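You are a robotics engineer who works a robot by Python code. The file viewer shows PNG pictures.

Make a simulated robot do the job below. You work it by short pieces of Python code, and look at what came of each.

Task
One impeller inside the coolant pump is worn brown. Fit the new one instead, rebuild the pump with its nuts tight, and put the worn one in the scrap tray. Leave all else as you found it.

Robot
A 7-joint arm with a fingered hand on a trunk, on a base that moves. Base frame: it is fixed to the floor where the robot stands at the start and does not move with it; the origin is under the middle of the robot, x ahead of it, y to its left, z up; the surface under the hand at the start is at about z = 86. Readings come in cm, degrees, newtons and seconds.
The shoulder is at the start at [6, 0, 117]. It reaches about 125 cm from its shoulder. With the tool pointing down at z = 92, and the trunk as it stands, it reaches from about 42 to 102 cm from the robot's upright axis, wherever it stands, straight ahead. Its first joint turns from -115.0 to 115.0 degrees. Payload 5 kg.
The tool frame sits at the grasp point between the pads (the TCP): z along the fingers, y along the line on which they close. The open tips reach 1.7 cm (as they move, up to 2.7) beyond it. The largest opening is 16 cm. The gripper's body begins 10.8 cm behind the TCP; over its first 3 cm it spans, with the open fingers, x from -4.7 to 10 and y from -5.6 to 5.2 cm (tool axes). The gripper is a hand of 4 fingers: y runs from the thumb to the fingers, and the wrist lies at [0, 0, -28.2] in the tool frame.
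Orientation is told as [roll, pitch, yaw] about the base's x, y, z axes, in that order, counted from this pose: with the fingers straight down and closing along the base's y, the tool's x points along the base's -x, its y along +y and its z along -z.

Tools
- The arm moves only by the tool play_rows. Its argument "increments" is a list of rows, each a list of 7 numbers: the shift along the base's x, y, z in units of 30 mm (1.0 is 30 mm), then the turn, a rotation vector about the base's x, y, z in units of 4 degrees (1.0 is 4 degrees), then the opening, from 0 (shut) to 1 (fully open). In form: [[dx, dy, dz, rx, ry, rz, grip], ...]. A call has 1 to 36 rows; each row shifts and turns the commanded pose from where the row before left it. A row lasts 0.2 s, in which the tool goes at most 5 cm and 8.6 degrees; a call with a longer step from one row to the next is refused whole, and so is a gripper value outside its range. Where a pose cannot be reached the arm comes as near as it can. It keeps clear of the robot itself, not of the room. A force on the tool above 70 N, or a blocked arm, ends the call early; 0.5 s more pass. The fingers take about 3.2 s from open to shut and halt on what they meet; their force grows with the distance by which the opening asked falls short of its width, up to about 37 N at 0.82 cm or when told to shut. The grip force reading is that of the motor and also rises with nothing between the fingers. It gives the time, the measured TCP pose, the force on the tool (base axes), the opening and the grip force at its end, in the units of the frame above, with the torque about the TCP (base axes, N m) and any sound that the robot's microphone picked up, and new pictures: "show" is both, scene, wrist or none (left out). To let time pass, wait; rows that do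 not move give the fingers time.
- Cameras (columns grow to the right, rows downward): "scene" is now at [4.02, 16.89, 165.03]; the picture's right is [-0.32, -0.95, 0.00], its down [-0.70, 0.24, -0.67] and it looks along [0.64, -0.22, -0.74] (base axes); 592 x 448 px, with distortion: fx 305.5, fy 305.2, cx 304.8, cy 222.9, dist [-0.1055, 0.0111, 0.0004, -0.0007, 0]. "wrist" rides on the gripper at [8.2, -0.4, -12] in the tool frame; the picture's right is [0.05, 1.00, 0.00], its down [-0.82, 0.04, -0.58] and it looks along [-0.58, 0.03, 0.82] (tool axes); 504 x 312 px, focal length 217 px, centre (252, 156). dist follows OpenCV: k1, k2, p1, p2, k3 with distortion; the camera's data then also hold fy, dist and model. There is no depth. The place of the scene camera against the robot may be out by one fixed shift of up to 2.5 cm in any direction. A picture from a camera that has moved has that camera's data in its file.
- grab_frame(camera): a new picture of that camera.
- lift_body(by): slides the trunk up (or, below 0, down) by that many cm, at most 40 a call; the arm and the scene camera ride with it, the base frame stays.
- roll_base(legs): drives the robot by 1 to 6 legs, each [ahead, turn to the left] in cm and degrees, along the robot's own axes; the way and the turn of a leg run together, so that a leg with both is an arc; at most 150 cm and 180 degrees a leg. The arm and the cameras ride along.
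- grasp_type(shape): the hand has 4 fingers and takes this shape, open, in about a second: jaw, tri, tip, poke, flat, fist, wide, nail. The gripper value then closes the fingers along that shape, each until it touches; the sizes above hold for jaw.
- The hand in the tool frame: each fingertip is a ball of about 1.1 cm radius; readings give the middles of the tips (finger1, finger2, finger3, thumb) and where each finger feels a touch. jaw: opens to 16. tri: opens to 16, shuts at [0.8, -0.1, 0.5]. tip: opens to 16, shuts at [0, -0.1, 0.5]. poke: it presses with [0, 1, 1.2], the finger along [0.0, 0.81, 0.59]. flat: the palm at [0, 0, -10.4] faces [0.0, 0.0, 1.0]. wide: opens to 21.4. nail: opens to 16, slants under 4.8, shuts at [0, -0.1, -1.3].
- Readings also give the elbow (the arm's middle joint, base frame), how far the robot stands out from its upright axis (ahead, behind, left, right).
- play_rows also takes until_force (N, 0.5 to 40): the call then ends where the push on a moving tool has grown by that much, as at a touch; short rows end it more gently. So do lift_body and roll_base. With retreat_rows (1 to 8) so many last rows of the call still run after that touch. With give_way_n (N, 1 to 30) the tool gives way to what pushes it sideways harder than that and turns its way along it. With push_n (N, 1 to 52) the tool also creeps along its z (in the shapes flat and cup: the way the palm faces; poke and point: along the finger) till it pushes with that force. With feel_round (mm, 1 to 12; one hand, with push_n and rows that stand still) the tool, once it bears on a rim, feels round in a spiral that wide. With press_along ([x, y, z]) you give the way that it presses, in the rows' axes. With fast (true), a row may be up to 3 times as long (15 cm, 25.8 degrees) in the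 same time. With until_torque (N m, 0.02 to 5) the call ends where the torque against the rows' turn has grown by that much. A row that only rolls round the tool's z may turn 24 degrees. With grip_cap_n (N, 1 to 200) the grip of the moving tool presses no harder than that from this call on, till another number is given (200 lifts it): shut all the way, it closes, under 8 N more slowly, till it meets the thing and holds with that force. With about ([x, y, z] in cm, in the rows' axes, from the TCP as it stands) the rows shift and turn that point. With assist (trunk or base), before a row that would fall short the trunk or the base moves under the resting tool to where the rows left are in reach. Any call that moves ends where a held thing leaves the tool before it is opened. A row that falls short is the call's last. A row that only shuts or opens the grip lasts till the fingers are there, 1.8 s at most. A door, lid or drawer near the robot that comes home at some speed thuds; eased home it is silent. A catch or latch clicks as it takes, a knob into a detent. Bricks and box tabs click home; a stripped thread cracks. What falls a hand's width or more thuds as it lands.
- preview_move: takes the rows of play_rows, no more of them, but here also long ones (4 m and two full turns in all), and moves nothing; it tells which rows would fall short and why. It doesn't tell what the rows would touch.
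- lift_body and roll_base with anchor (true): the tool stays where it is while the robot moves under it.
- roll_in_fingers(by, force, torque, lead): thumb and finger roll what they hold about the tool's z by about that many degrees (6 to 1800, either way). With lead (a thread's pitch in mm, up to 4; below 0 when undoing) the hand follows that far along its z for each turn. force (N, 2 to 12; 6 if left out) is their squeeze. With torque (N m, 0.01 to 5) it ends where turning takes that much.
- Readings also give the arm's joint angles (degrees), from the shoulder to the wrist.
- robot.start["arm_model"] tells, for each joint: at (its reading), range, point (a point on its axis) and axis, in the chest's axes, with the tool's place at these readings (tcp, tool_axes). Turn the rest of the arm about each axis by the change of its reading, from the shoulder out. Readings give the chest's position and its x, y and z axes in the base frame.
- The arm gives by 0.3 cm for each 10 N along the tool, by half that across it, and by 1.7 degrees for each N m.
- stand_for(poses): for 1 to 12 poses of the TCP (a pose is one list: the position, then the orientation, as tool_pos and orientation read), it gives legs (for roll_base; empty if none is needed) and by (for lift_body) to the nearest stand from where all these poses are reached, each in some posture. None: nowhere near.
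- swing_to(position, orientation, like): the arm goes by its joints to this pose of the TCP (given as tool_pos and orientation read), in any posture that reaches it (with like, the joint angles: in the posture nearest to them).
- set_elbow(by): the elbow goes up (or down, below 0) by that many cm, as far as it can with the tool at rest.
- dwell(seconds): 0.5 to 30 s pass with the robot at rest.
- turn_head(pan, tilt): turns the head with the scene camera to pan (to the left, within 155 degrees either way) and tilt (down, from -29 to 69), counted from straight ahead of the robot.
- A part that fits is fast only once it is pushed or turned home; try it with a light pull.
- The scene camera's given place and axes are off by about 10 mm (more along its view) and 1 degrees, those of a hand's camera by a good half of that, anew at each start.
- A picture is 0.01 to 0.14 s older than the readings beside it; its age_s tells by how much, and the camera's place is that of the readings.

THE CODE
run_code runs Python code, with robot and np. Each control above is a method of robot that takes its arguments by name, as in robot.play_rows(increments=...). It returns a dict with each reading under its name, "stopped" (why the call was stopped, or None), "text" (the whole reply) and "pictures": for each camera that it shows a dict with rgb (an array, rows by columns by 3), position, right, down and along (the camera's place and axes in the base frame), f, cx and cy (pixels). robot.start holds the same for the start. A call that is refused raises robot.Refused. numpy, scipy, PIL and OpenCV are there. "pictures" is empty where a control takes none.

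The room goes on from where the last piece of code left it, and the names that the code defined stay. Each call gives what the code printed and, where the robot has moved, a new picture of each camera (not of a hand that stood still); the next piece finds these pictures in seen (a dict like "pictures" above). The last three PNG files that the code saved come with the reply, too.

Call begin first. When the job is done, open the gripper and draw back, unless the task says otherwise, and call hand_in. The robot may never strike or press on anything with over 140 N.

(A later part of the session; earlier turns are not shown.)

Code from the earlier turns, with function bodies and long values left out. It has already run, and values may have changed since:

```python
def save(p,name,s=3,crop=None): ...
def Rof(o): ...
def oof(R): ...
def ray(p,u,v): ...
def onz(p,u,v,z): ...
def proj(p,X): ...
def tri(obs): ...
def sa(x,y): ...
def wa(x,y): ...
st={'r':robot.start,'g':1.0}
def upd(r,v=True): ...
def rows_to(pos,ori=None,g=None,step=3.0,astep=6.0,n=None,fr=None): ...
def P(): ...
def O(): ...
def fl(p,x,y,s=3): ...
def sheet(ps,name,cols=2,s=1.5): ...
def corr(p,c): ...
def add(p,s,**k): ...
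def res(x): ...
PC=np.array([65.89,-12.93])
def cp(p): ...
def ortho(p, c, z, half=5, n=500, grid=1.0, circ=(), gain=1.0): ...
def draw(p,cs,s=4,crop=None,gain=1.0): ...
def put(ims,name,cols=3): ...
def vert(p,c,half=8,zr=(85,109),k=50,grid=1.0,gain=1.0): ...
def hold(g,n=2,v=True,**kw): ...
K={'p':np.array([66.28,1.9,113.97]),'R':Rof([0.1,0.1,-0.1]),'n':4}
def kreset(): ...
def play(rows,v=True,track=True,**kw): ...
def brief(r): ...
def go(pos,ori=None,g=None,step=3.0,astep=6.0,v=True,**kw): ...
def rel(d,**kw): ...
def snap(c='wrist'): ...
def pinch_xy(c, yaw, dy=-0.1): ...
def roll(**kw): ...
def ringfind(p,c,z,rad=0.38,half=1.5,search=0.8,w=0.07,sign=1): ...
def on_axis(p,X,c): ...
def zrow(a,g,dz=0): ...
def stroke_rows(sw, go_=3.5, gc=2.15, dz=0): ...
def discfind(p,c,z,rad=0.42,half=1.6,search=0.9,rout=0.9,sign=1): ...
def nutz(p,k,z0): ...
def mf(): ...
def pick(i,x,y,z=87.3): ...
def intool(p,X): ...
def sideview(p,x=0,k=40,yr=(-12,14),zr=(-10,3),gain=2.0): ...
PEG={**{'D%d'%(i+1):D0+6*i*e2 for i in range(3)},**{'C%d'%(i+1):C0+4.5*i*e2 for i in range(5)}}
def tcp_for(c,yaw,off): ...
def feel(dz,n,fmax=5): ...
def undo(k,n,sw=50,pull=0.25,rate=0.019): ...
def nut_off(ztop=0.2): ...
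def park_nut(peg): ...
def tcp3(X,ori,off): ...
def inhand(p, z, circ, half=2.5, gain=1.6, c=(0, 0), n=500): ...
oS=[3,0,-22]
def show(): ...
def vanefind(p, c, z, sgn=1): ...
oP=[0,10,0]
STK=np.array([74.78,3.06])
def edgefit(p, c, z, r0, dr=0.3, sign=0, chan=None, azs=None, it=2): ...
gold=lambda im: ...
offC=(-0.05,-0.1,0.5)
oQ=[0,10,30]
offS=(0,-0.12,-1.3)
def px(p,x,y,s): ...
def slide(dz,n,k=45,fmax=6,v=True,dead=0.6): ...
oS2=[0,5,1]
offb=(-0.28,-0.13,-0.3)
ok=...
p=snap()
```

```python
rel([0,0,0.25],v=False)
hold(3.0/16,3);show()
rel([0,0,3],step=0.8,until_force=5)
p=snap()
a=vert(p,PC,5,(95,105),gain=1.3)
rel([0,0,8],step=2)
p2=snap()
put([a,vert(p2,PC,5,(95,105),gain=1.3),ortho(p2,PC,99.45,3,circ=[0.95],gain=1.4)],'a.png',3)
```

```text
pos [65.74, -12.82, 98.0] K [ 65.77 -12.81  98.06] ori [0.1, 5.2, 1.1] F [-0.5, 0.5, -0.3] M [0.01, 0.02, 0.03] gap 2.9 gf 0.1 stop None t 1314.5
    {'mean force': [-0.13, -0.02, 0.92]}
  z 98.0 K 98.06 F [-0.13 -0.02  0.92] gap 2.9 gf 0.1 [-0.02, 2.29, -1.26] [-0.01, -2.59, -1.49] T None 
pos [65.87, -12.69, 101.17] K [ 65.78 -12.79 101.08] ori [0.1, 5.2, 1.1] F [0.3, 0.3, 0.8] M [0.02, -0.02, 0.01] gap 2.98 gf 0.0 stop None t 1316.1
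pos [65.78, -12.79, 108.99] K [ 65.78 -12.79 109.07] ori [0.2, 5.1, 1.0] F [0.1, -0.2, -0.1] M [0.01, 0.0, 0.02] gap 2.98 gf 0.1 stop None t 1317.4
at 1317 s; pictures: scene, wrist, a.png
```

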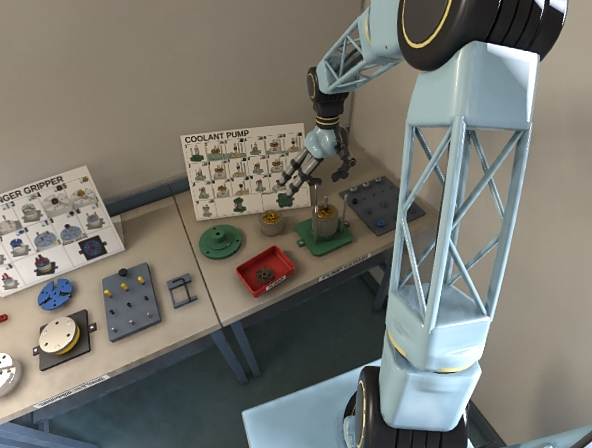

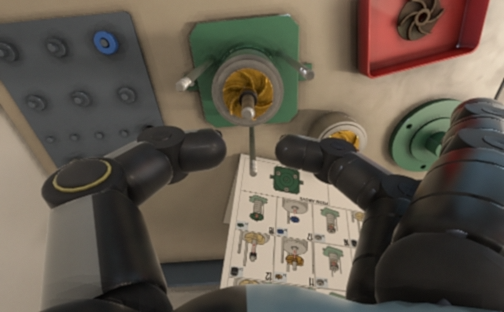

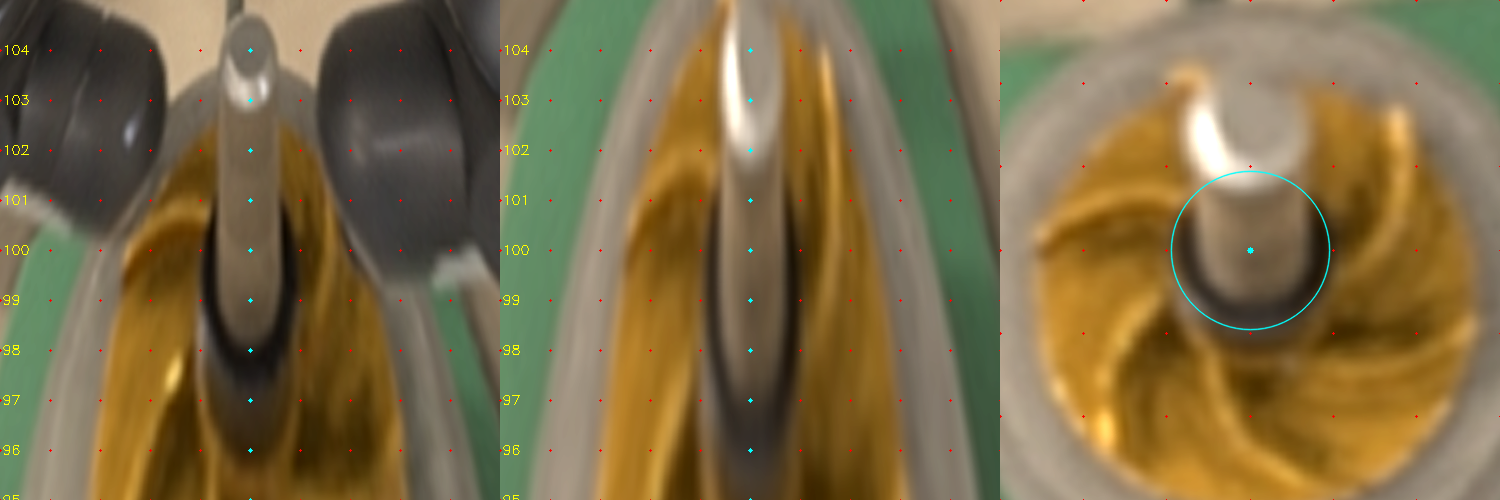

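```python
rel([0,0,4],v=False)
upd(robot.grasp_type(shape='tip'),False);st['g']=1
print(oQ,oP,offC,STK)
go(tcp3([*STK[:2],112],oQ,offC),oQ,step=2.5,astep=4,v=False)
go(tcp3([*STK[:2],96],oQ,offC),oQ,g=10.4/16,step=1.5,until_force=5);hold(10.4/16,3,v=False)
p=snap()
print(edgefit(p,STK,91.0,3.8),edgefit(p,STK,91.3,2.85,chan=gold))
put([ortho(p,STK,91.0,5,circ=[3.8,2.85],gain=1.3),vert(p,np.array(STK),5,(85,95),gain=1.3)],'a.png',2)
```

```text
[0, 10, 30] [0, 10, 0] (-0.05, -0.1, 0.5) [74.78  3.06]
pos [74.74, 3.05, 96.51] K [74.76  3.15 96.5 ] ori [0.0, 10.1, 29.9] F [-0.7, 0.2, -0.5] M [0.01, 0.01, -0.01] gap 10.43 gf 0.0 stop None t 1328.2
(array([74.84,  3.13, 91.  ]), np.float64(3.782), 0.04) (array([74.86,  2.88, 91.3 ]), np.float64(2.851), 0.032)
at 1329 s; pictures: scene, wrist, a.png
```

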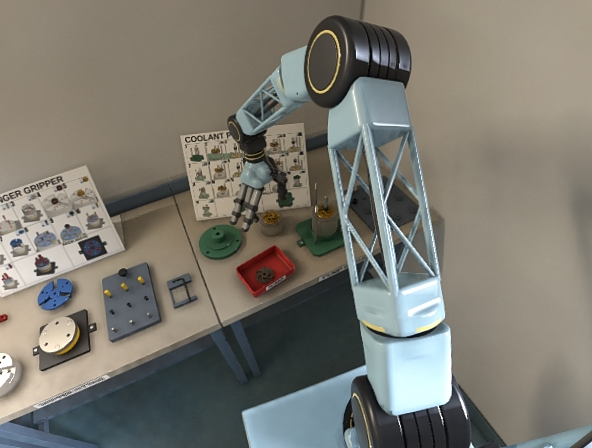

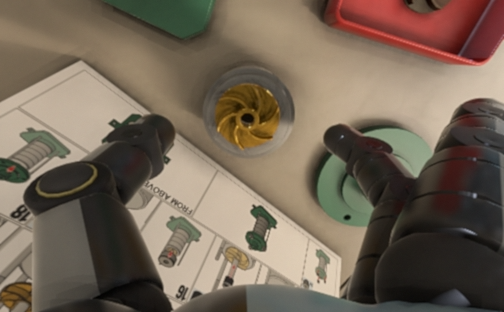

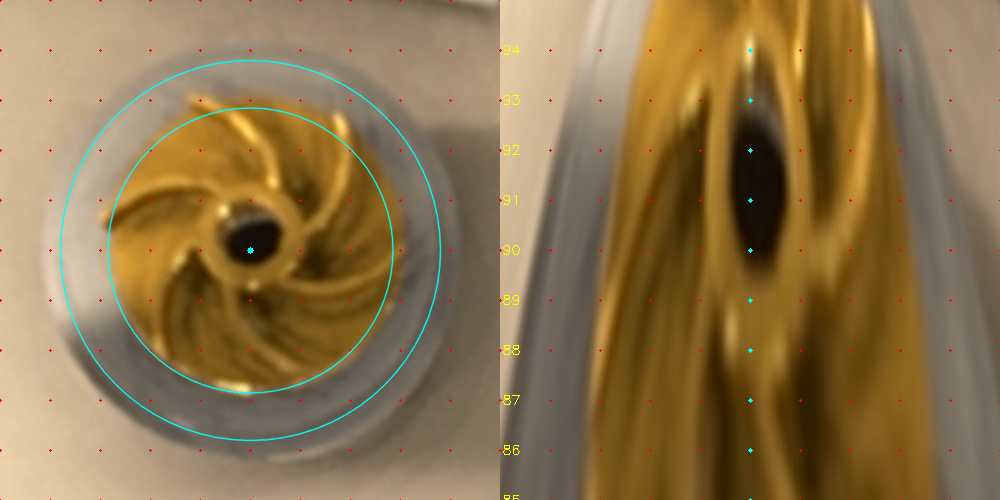

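```python
S4=np.array([74.82,3.10])
go(tcp3([*S4,91.5],oQ,offC),oQ,step=0.8,until_force=4,v=False)
go(tcp3([*S4,89.75],oQ,offC),oQ,step=0.5,until_force=4);hold(10.4/16,2,v=False);show()
p=snap()
print(edgefit(p,S4,91.0,3.8),edgefit(p,S4,91.3,2.85,chan=gold))
put([ortho(p,S4,91.0,6,circ=[3.8,2.85],gain=1.3),vert(p,S4,6,(85,95),k=50,gain=1.3)[:500]],'a.png',2) if False else None
put([ortho(p,S4,91.0,7,n=700,circ=[3.8,2.85],gain=1.3)],'a.png',1)
```

```text
pos [74.72, 3.07, 90.34] K [74.79  3.18 90.27] ori [-0.1, 10.0, 29.9] F [0.2, 1.0, 0.7] M [-0.01, -0.02, -0.01] gap 10.43 gf 0.0 stop None t 1332.4
  z 90.35 K 90.27 F [ 0.07 -0.04  0.32] gap 10.43 gf 0.2 [0.04, 6.23, 0.72] [-0.08, -6.51, 0.38] T None 
(array([74.77,  3.03, 91.  ]), np.float64(3.812), 0.04) (array([74.83,  2.87, 91.3 ]), np.float64(2.876), 0.024)
at 1333 s; pictures: scene, wrist, a.png
```

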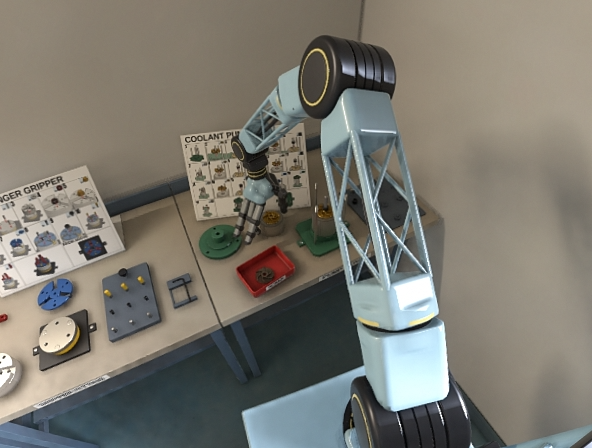

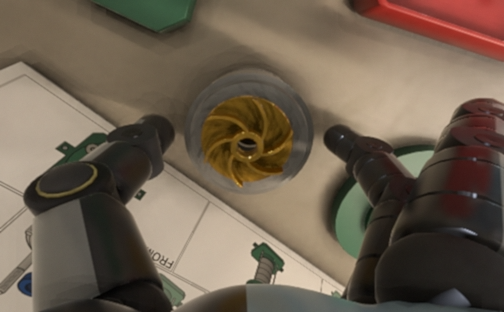

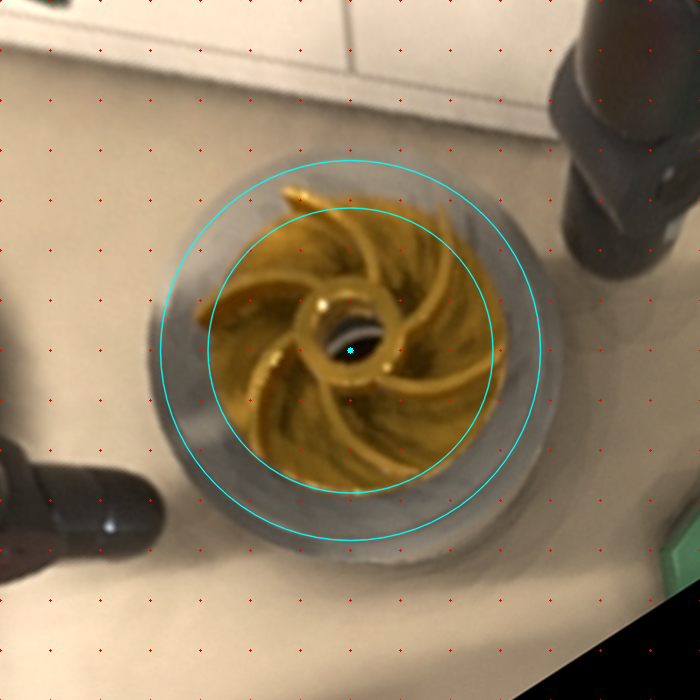

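```python
rel([-0.04,-0.06,0],v=False)
hold(7.3/16,4,grip_cap_n=20);show()
rel([0,0,0.3],step=0.15,v=False);hold(st['g'],2,v=False);show()
rel([0,0,0.7],step=0.2,v=False);hold(st['g'],2,v=False);show()
rel([0,0,3],step=0.5,v=False);hold(st['g'],2,v=False);show()
p=snap()
c=p['t']+p['R']@np.array(offC)
e1=edgefit(p,c,c[2]+1.25,3.8);e2=edgefit(p,c,c[2]+1.55,2.85,chan=gold)
print(c,e1,e2)
put([ortho(p,c,c[2]+1.25,7,n=700,circ=[3.8,2.85],gain=1.3)],'a.png',1)
```

```text
pos [74.73, 3.07, 90.3] K [74.74  3.12 90.28] ori [0.0, 9.9, 29.9] F [-0.1, 1.8, -0.2] M [0.01, 0.03, -0.01] gap 7.62 gf 15.0 stop None t 1335.6
    {'mean force': [-0.22, 0.33, 0.0], 'touch': [None, [0.01, 3.77, 0.55], None, [-0.01, -4.33, 0.39]]}
  z 90.3 K 90.28 F [-0.22  0.33  0.  ] gap 7.62 gf 15.0 [-0.04, 4.55, 0.65] [-0.09, -5.34, 0.33] T [None, [0.01, 3.77, 0.55], None, [-0.01, -4.33, 0.39]] 
  z 90.33 K 90.54 F [-0.09 -0.56 -1.98] gap 7.61 gf 15.3 [-0.04, 4.55, 0.65] [-0.09, -5.34, 0.33] T [None, [0.02, 3.79, 0.65], None, [-0.1, -4.47, 0.42]] 
  z 91.31 K 91.24 F [-0.32 -0.06 -3.39] gap 7.64 gf 15.8 [-0.04, 4.55, 0.65] [-0.09, -5.34, 0.33] T [None, [0.09, 3.77, 0.58], None, [0.12, -4.42, 0.42]] 
  z 94.3 K 94.26 F [-0.19 -0.01 -3.5 ] gap 7.64 gf 15.7 [-0.04, 4.55, 0.65] [-0.09, -5.34, 0.33] T [None, [0.06, 3.86, 0.65], None, [-0.06, -4.36, 0.46]] 
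[74.85  3.12 93.78] (array([75.06,  3.15, 95.03]), np.float64(3.911), 0.033) (array([74.95,  2.83, 95.33]), np.float64(2.868), 0.025)
at 1341 s; pictures: scene, wrist, a.png
```

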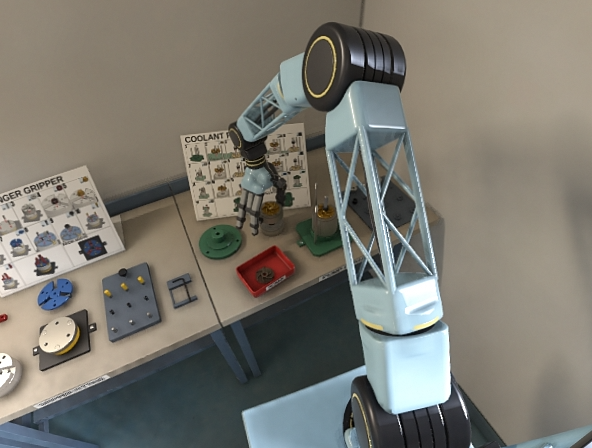

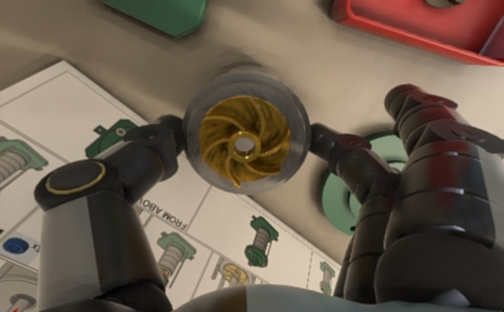

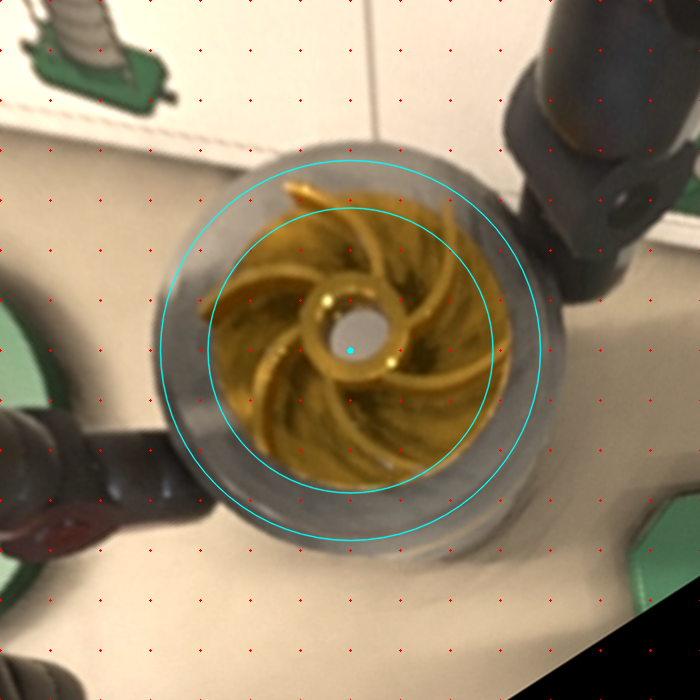

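```python
go(tcp3([*S4,109],oQ,offC),oQ,step=0.8,v=False)
go(tcp3([*PC,109],oP,offC),oP,step=0.8,astep=1.5,v=False)
go(tcp3([*PC,106.5],oP,offC),oP,step=0.5,until_force=4,v=False);hold(st['g'],3,v=False);show()
p=snap()
c=p['t']+p['R']@np.array(offC)
e1=edgefit(p,c,c[2]+0.9,4.15);e2=edgefit(p,c,c[2]+1.55,2.85,chan=gold)
print(c,e1,e2)
put([ortho(p,c,c[2]+0.9,6,n=600,circ=[4.15],gain=1.3),ortho(p,c,c[2]+2.3,2,n=600,circ=[0.65,1.0],gain=1.3),ortho(p,PC,103.65,2,n=600,circ=[0.6],gain=1.3)],'a.png',3)
```

```text
z 107.0 K 107.0 F [ 0.19  0.   -3.63] gap 7.63 gf 15.9 [-0.04, 4.55, 0.65] [-0.09, -5.34, 0.33] T [None, [-0.03, 3.87, 0.56], None, [-0.06, -4.41, 0.38]] 
[ 65.78 -13.03 106.51] (array([ 65.83, -13.2 , 107.41]), np.float64(4.268), 0.02) (array([ 65.72, -13.34, 108.06]), np.float64(2.86), 0.024)
at 1352 s; pictures: scene, wrist, a.png
```

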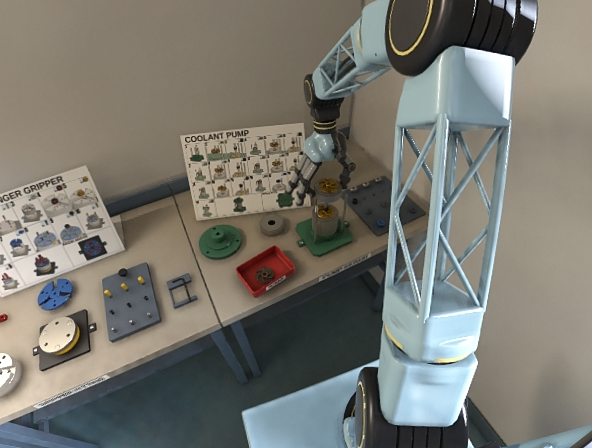

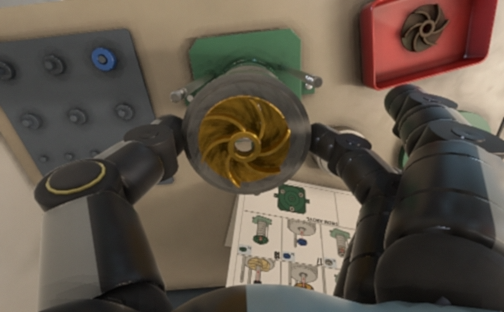

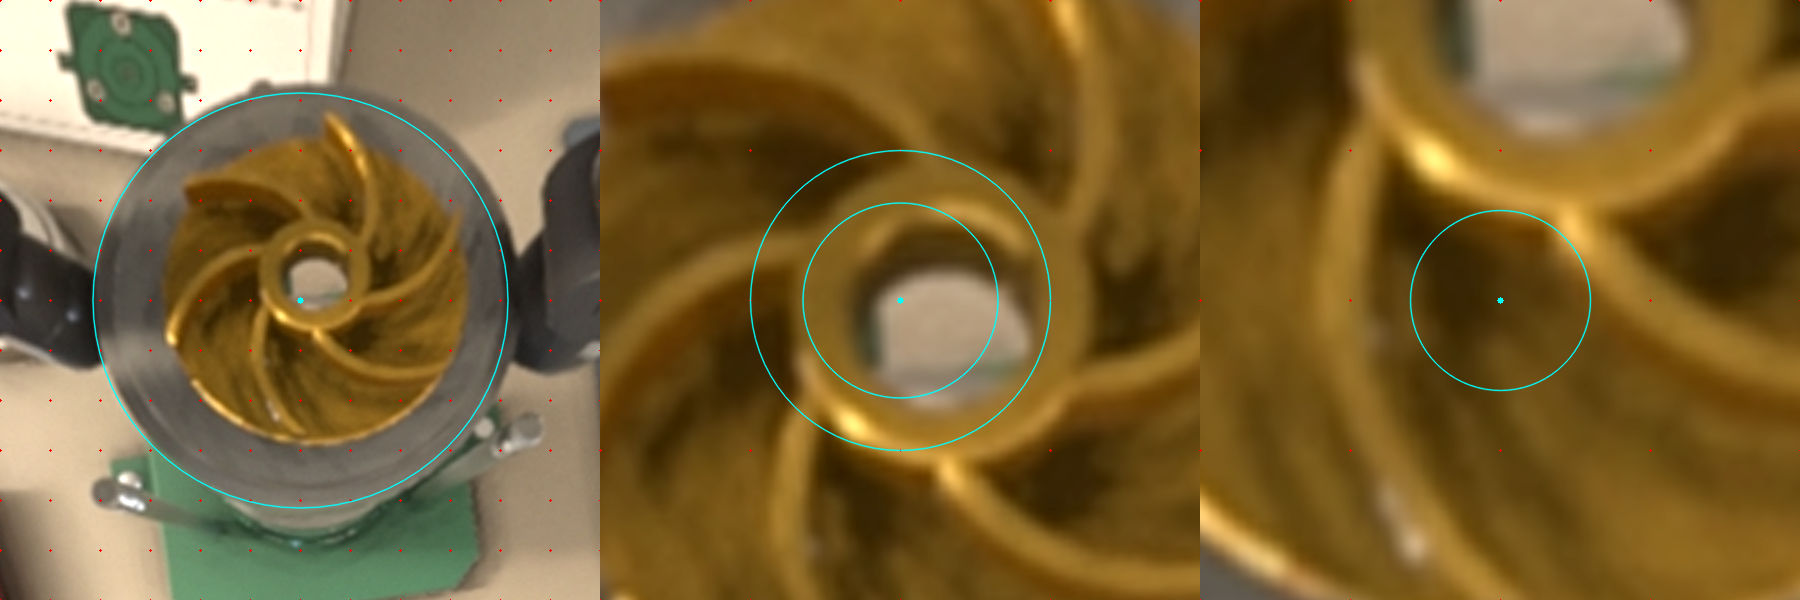

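```python
offI=intool(p,np.array([c[0]-0.06,c[1]-0.3,c[2]+1.25]));offK=intool(p,np.array([c[0]+0.02,c[1]-0.15,c[2]]))
print(offI,offK)
go(tcp3([*PC,106.5],oP,offI),oP,step=0.5,until_force=4,v=False)
go(tcp3([*PC,104.0],oP,offI),oP,step=0.4,until_force=3,v=False);hold(st['g'],3,v=False);show()
p=snap()
X=p['t']+p['R']@offI
print(X,K['p'])
put([ortho(p,X,X[2]+1.05,2,n=600,circ=[0.65,1.0],gain=1.3),ortho(p,X,X[2],2,n=600,circ=[0.65],gain=1.3),ortho(p,PC,103.65,2,n=600,circ=[0.42,0.6],gain=1.3)],'a.png',3)
```

```text
[ 0.23 -0.41 -0.72] [-0.07 -0.25  0.5 ]
  z 103.1 K 103.25 F [ 0.37 -0.12 -3.87] gap 7.63 gf 15.2 [-0.04, 4.55, 0.65] [-0.09, -5.34, 0.33] T [None, [-0.04, 3.85, 0.63], None, [-0.01, -4.33, 0.39]] 
[ 65.86 -13.11 103.86] [ 65.99 -12.52 103.25]
at 1356 s; pictures: scene, wrist, a.png
```

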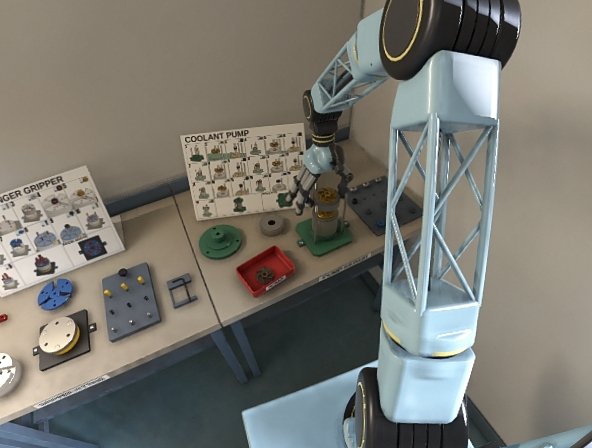

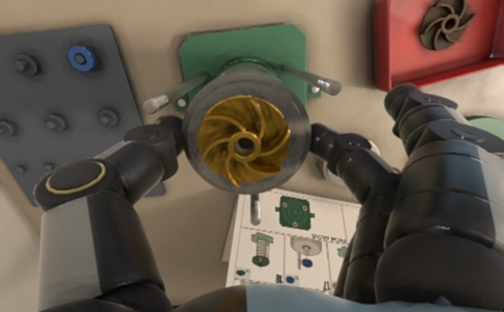

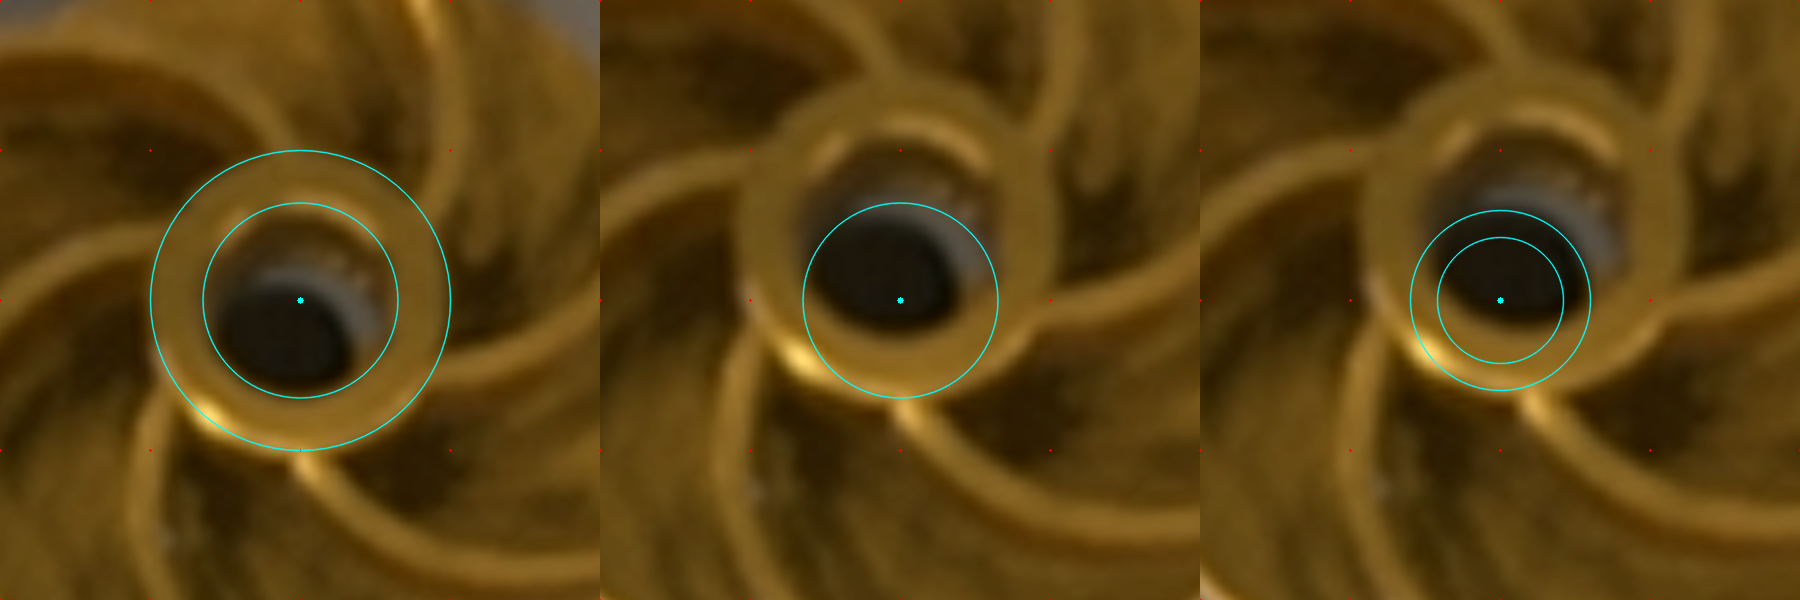

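```python
rel([0.0,0.14,0],v=False,track=False);hold(st['g'],2,v=False)
p=snap();X=p['t']+p['R']@offI
a=ortho(p,X,X[2],2,n=450,circ=[0.65],gain=1.3)
ims=[a]
for i in range(3):
    slide(-0.2,2,fmax=6)
    p=snap();X=p['t']+p['R']@offI
    ims.append(ortho(p,X,X[2]+1.05,2,n=450,circ=[0.65,1.0],gain=1.3))
put(ims,'a.png',4)
```

```text
[ 65.99 -12.38 103.05] 102.93 [ 0.09 -0.13 -3.86] 7.63 15.6 [None, [0.06, 3.83, 0.57], None, [0.06, -4.4, 0.4]] 
[ 65.99 -12.38 102.85] 102.67 [ 0.12  0.04 -3.54] 7.63 15.4 [None, [0.0, 3.85, 0.62], None, [0.09, -4.33, 0.36]] 
[ 65.99 -12.38 102.65] 102.56 [ 0.15 -0.28 -3.7 ] 7.63 15.4 [None, [-0.03, 3.8, 0.6], None, [0.0, -4.41, 0.35]] 
[ 65.99 -12.38 102.45] 102.27 [ 0.13  0.16 -3.74] 7.63 15.7 [None, [0.0, 3.82, 0.62], None, [-0.04, -4.36, 0.44]] 
[ 65.99 -12.38 102.25] 102.05 [ 0.06 -0.01 -3.76] 7.63 15.9 [None, [0.01, 3.85, 0.54], None, [-0.01, -4.42, 0.39]] 
[ 65.99 -12.38 102.05] 102.19 [-0.29  0.22 -3.53] 7.63 15.8 [None, [0.03, 3.73, 0.64], None, [-0.02, -4.41, 0.29]]
at 1363 s; pictures: scene, wrist, a.png
```

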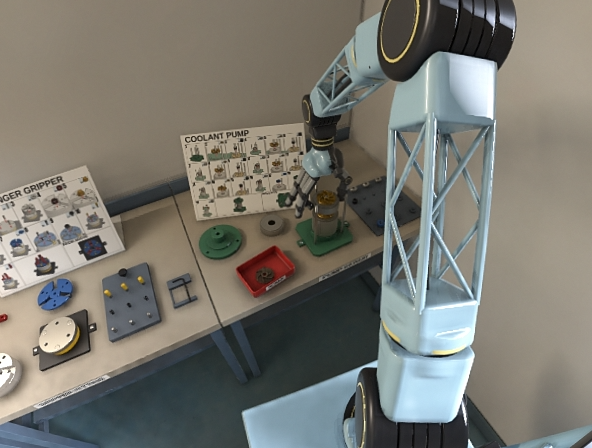

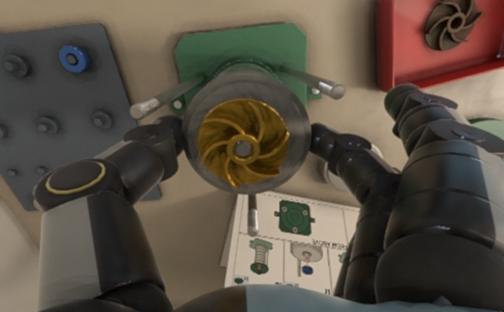

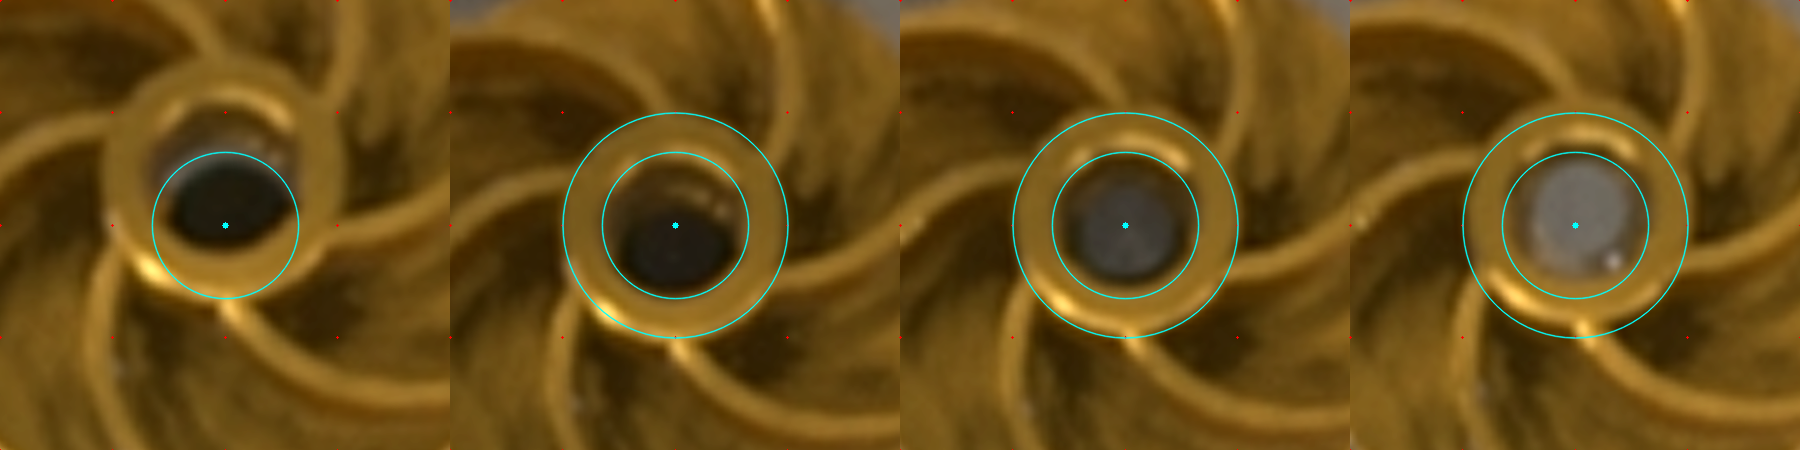

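```python
slide(-0.4,3,fmax=6)
rel([0.04,-0.15,0],v=False,track=False);hold(st['g'],2,v=False);show()
slide(-0.4,2,fmax=6)
p=snap();c=p['t']+p['R']@offK
e1=edgefit(p,c,c[2]+0.9,4.15);e2=edgefit(p,c,c[2]+1.55,2.85,chan=gold)
print(c,e1,e2)
put([ortho(p,PC,c[2]+0.9,6,n=700,circ=[4.15],gain=1.3),ortho(p,PC,c[2]+1.55,6,n=700,circ=[2.85],gain=1.3)],'a.png',2)
```

```text
[ 65.99 -12.38 101.65] 101.58 [ 0.44 -0.15 -3.75] 7.63 16.2 [None, [0.01, 3.84, 0.58], None, [-0.01, -4.4, 0.45]] 
[ 65.99 -12.38 101.25] 101.18 [-0.26  0.04 -3.45] 7.63 15.6 [None, [0.0, 3.76, 0.55], None, [-0.03, -4.44, 0.41]] 
[ 65.99 -12.38 100.85] 100.78 [ 0.1   0.33 -3.28] 7.63 15.7 [None, [0.03, 3.76, 0.61], None, [-0.01, -4.36, 0.42]] 
  z 100.77 K 100.85 F [ 0.03  0.28 -3.33] gap 7.63 gf 15.9 [-0.04, 4.55, 0.65] [-0.09, -5.34, 0.33] T [None, [-0.01, 3.78, 0.65], None, [-0.01, -4.36, 0.41]] 
[ 66.03 -12.53 100.45] 100.44 [-0.03  0.21 -3.85] 7.63 15.8 [None, [0.0, 3.77, 0.59], None, [-0.04, -4.37, 0.42]] 
[ 66.03 -12.53 100.05] 100.09 [ 0.38  0.08 -3.98] 7.63 15.0 [None, [0.01, 3.78, 0.68], None, [0.03, -4.43, 0.46]] 
[ 65.92 -12.79  99.57] (array([ 65.95, -12.81, 100.47]), np.float64(4.263), 0.012) (array([ 65.98, -12.91, 101.12]), np.float64(2.86), 0.027)
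at 1368 s; pictures: scene, wrist, a.png
```

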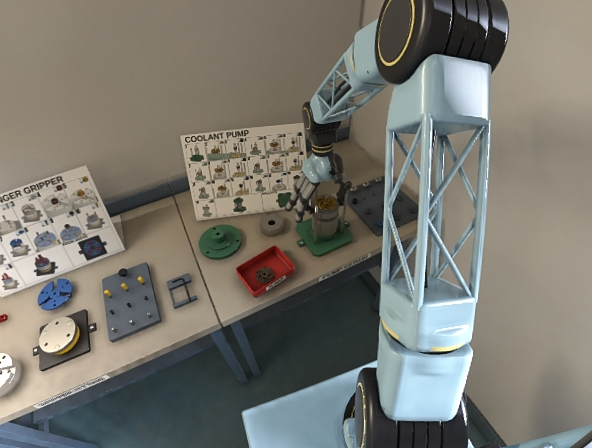

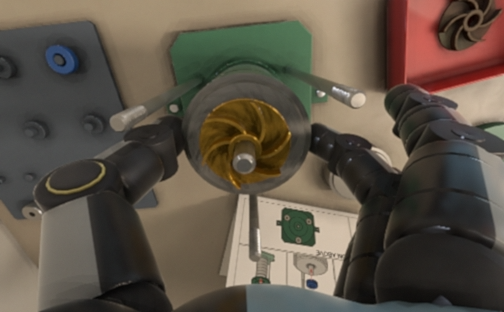

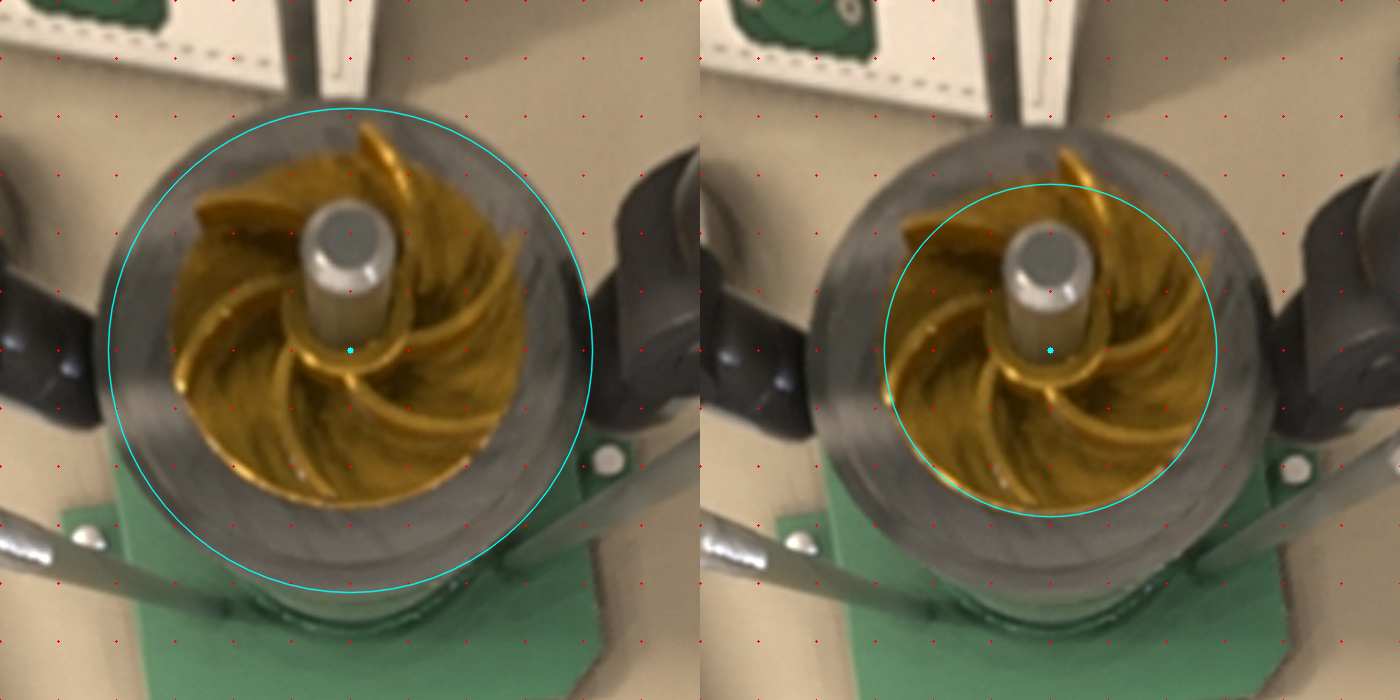

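```python
rel([0.0,-0.1,0],v=False,track=False);hold(st['g'],2,v=False)
for i in range(14):
    slide(-0.25 if i<4 else -0.12,1,fmax=8)
    if mf()[2]>1.5: break
p=snap();c=p['t']+p['R']@offK
put([ortho(p,PC,99.0,6,n=700,circ=[4.15],gain=1.3),vert(p,PC,7,(91,105),gain=1.3)],'a.png',2)
```

```text
[ 66.03 -12.63  99.8 ] 99.8 [ 0.39  0.02 -3.79] 7.63 16.1 [None, [0.04, 3.87, 0.64], None, [-0.03, -4.5, 0.34]] 
[ 66.03 -12.63  99.55] 99.31 [-0.01 -0.15 -3.92] 7.63 15.5 [None, [-0.02, 3.8, 0.6], None, [0.02, -4.37, 0.42]] 
[ 66.03 -12.63  99.3 ] 99.3 [-0.23  0.07 -3.76] 7.63 15.5 [None, [-0.01, 3.87, 0.62], None, [0.07, -4.26, 0.39]] 
[ 66.03 -12.63  99.05] 98.94 [-0.28 -0.09 -3.38] 7.63 16.0 [None, [-0.05, 3.81, 0.63], None, [0.01, -4.37, 0.33]] 
[ 66.03 -12.63  98.93] 98.93 [-0.38  0.04 -3.51] 7.63 15.6 [None, [0.02, 3.75, 0.59], None, [0.01, -4.42, 0.34]] 
[ 66.03 -12.63  98.81] 98.84 [-0.17  0.14 -3.85] 7.63 16.0 [None, [0.03, 3.79, 0.62], None, [-0.02, -4.47, 0.36]] 
[ 66.03 -12.63  98.69] 98.7 [-0.19 -0.1  -3.67] 7.63 15.6 [None, [0.02, 3.78, 0.61], None, [0.03, -4.43, 0.39]] 
[ 66.03 -12.63  98.57] 98.6 [-0.07 -0.15 -2.19] 7.63 15.6 [None, [-0.03, 3.84, 0.59], None, [0.04, -4.43, 0.42]] 
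[ 66.03 -12.63  98.45] 98.59 [-0.2  -0.16 -0.34] 7.63 15.9 [None, [-0.04, 3.82, 0.64], None, [-0.01, -4.39, 0.43]] 
[ 66.03 -12.63  98.33] 98.57 [0.66 1.64 2.69] 7.63 15.9 [None, [0.05, 3.75, 0.63], None, [0.0, -4.41, 0.4]]
at 1378 s; pictures: scene, wrist, a.png
```

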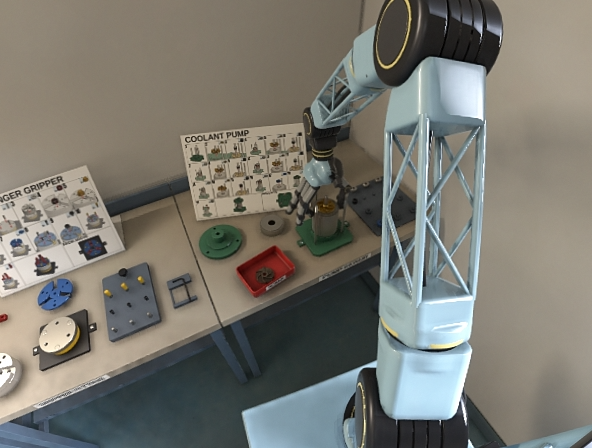

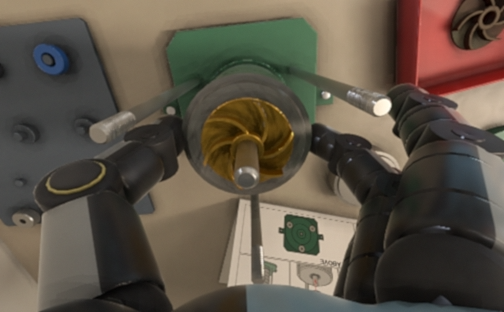

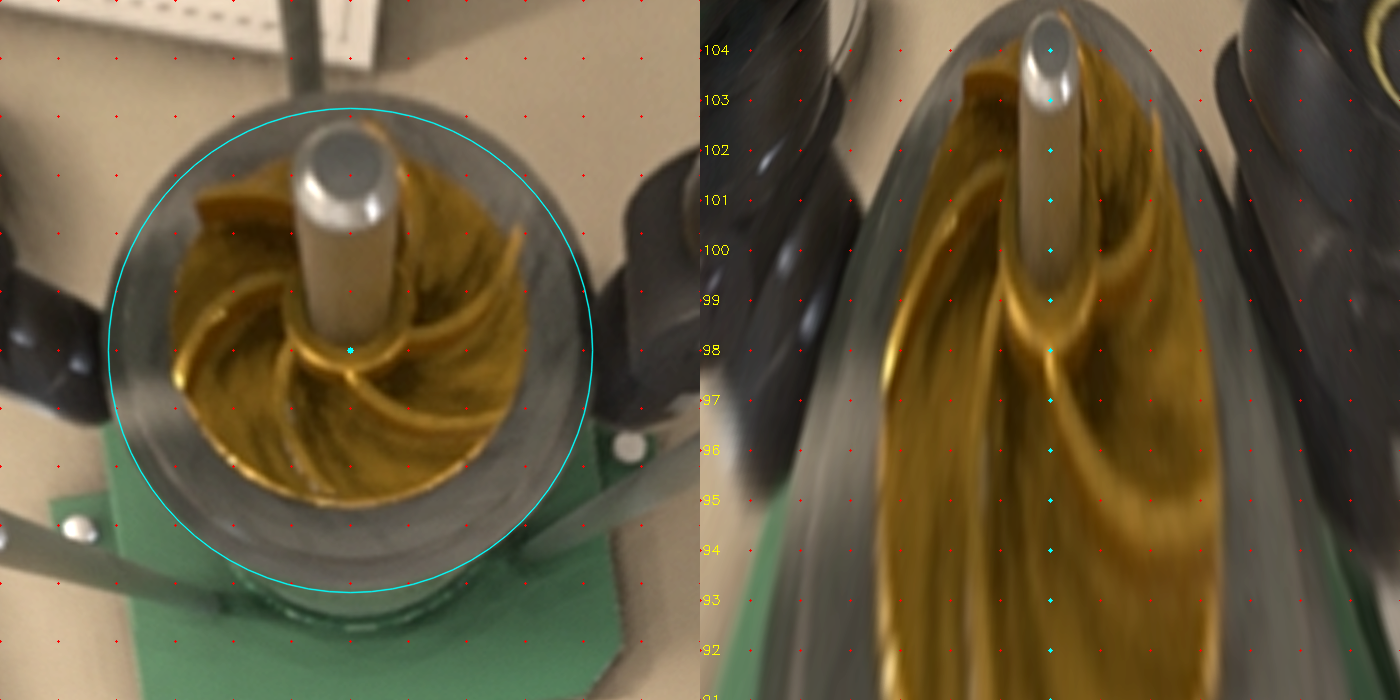

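```python
rel([0,0.02,0.1],v=False,track=False)
hold(10.4/16,4);show()
kreset()
rel([0,0,4],step=0.8,until_force=5)
p=snap()
print(edgefit(p,PC,99.0,4.2),edgefit(p,PC,99.65,2.85,chan=gold))
rel([0,0,8],step=1.5,until_force=5)
p2=snap()
print(edgefit(p2,PC,99.0,4.2),edgefit(p2,PC,99.65,2.85,chan=gold))
s=snap('scene')
put([ortho(p,PC,99.0,6,n=600,circ=[4.15],gain=1.3),ortho(p2,PC,99.0,6,n=600,circ=[4.15],gain=1.3),vert(s,PC,7.5,(88,103),k=40,gain=1.3)],'a.png',3)
```

```text
pos [66.01, -12.73, 98.59] K [ 66.03 -12.61  98.43] ori [-0.3, 9.9, 0.2] F [-0.4, 0.1, -0.4] M [0.02, 0.01, 0.0] gap 10.45 gf 0.1 stop None t 1381.2
    {'mean force': [-0.1, -0.05, -0.16]}
  z 98.59 K 98.43 F [-0.1  -0.05 -0.16] gap 10.45 gf 0.1 [0.05, 6.17, 0.58] [-0.01, -6.45, 0.42] T None 
pos [65.93, -12.68, 102.46] K [ 65.97 -12.71 102.52] ori [-0.3, 9.8, 0.2] F [-0.6, 0.2, 0.3] M [0.04, -0.04, 0.0] gap 10.45 gf 0.0 stop None t 1383.2
(array([ 66.02, -13.03,  99.  ]), np.float64(4.268), 0.013) (array([ 66.02, -12.95,  99.65]), np.float64(2.881), 0.03)
pos [65.88, -12.72, 110.43] K [ 65.94 -12.71 110.49] ori [-0.3, 9.8, 0.2] F [0.1, 0.3, -0.2] M [-0.04, 0.03, 0.0] gap 10.45 gf 0.0 stop None t 1386.9
(array([ 65.97, -13.09,  99.  ]), np.float64(4.256), 0.015) (array([ 65.96, -13.  ,  99.65]), np.float64(2.85), 0.029)
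at 1387 s; pictures: scene, wrist, a.png
```

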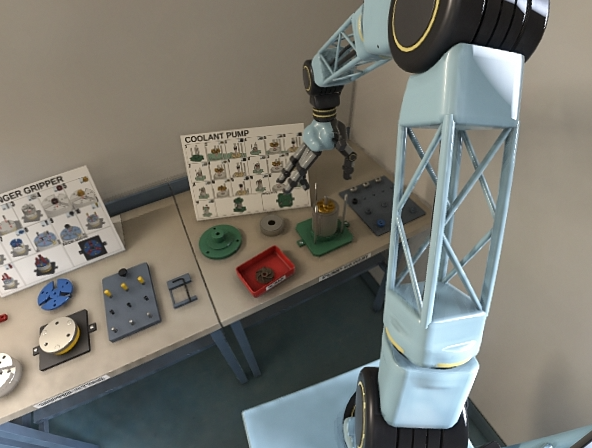

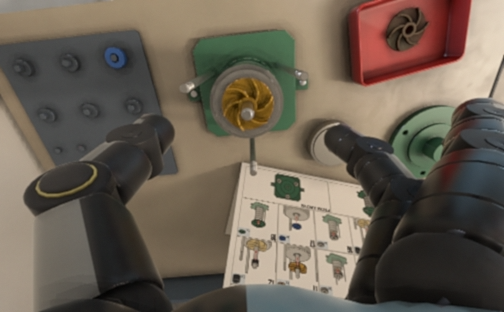

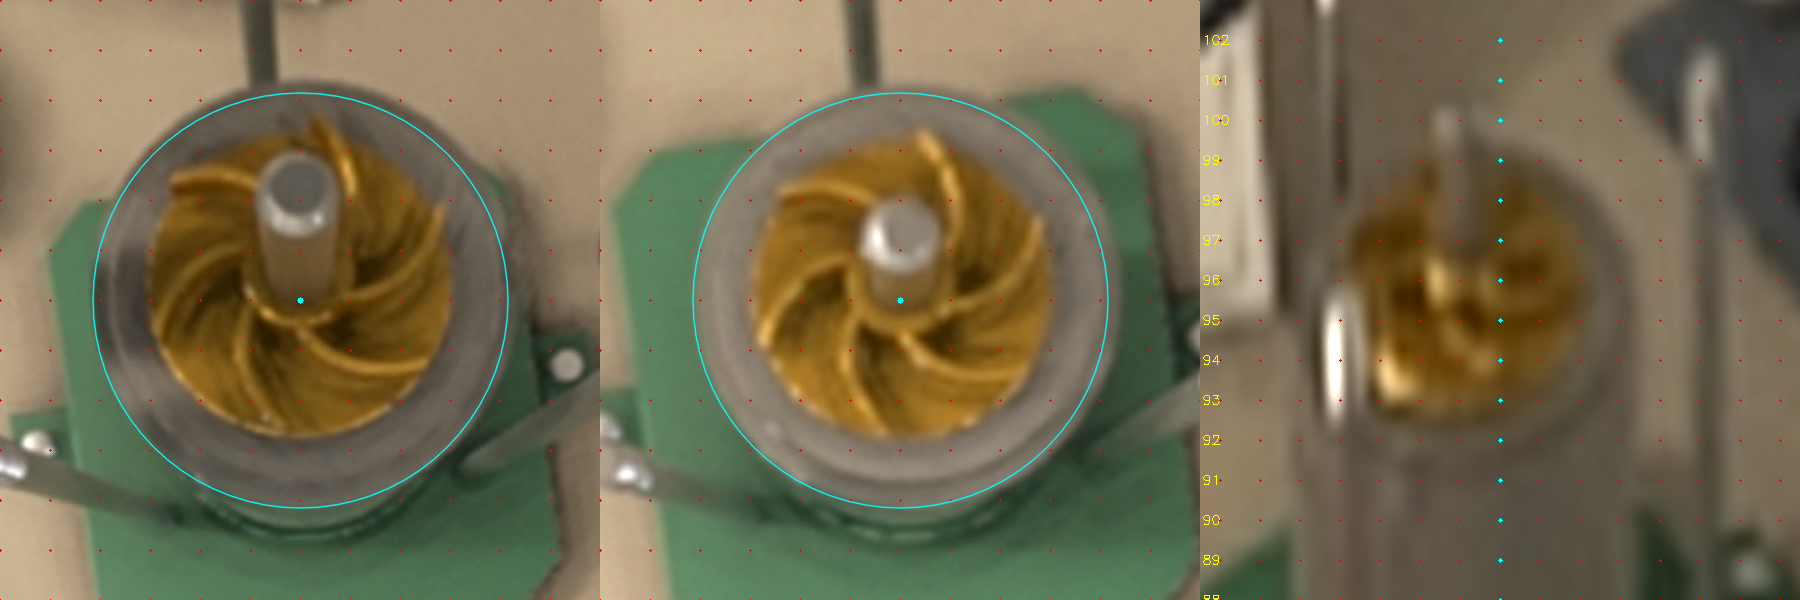

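```python
oV=[0,-25,0]
print(robot.preview_move(increments=rows_to([55,-12.9,112],oV,None,30,30,fr=(K['p'],oof(K['R'])))) ['text'][:300])
go([56,-12.9,112],oV,step=2,astep=4,v=False)
go([54,-12.9,102],oV,step=1.5,until_force=5)
p=snap()
put([vert(p,PC,8,(86,106),k=45,gain=1.4)],'a.png',1)
pside4=p
```

```text
every row is in reach
fingertips at the last pose, as now bent (base frame): [[51.7, -0.4, 112.0], [55.3, -6.7, 111.3], [57.2, -0.5, 114.5], [55.2, -19.4, 111.5]]
pos [53.86, -12.81, 101.95] K [ 53.97 -12.88 101.99] ori [0.3, -24.6, -0.1] F [0.5, -0.4, 0.3] M [0.03, 0.03, 0.03] gap 10.46 gf 0.0 stop None t 1393.7
at 1394 s; pictures: scene, wrist, a.png
```

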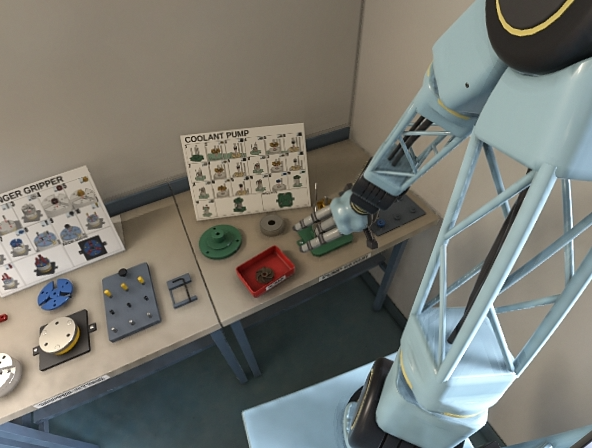

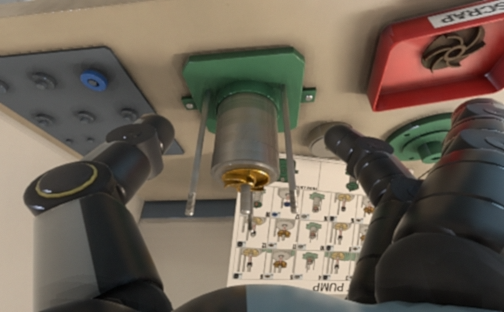

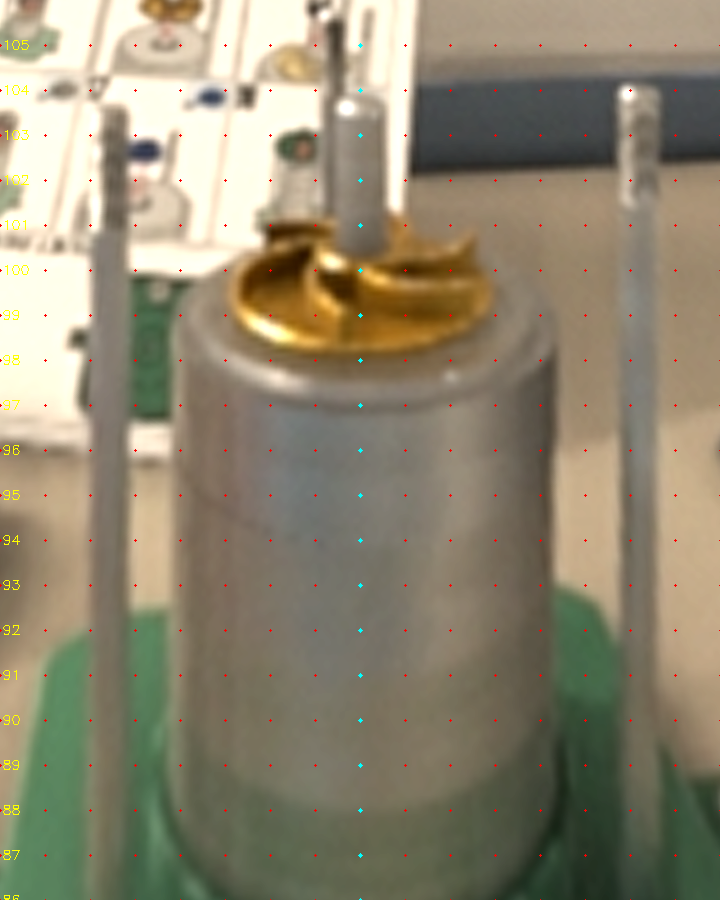

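```python
go([56,-12.9,113],oV,step=2,v=False)
go([66,-20,114],[0,0,-10],step=2.5,astep=4,v=False)
upd(robot.grasp_type(shape='nail'),False);st['g']=1
print(oS)
C1=PEG['C1']
go(tcp3([*C1,114],oS,offS),oS,g=3.2/16,step=2,astep=4,v=False);hold(3.2/16,3,v=False)
go(tcp3([*C1,92.5],oS,offS),oS,step=2,until_force=5);hold(3.2/16,2,v=False)
p=snap()
X=discfind(p,C1,87.9,rad=0.95,rout=1.3,half=2.2,search=0.6)[0];print(X)
put([ortho(p,C1,87.9,3,n=600,circ=[0.67,0.95],gain=1.8),ortho(p,C1,86.6,3,n=600,circ=[0.95],gain=1.8)],'a.png',2)
```

```text
[3, 0, -22]
pos [76.18, -29.32, 91.17] K [ 76.1  -29.38  91.2 ] ori [3.1, 0.2, -22.3] F [-0.9, 1.5, -0.3] M [0.02, 0.0, 0.03] gap 3.26 gf 0.0 stop None t 1410.4
[ 75.55 -29.45  87.9 ]
at 1411 s; pictures: scene, wrist, a.png
```

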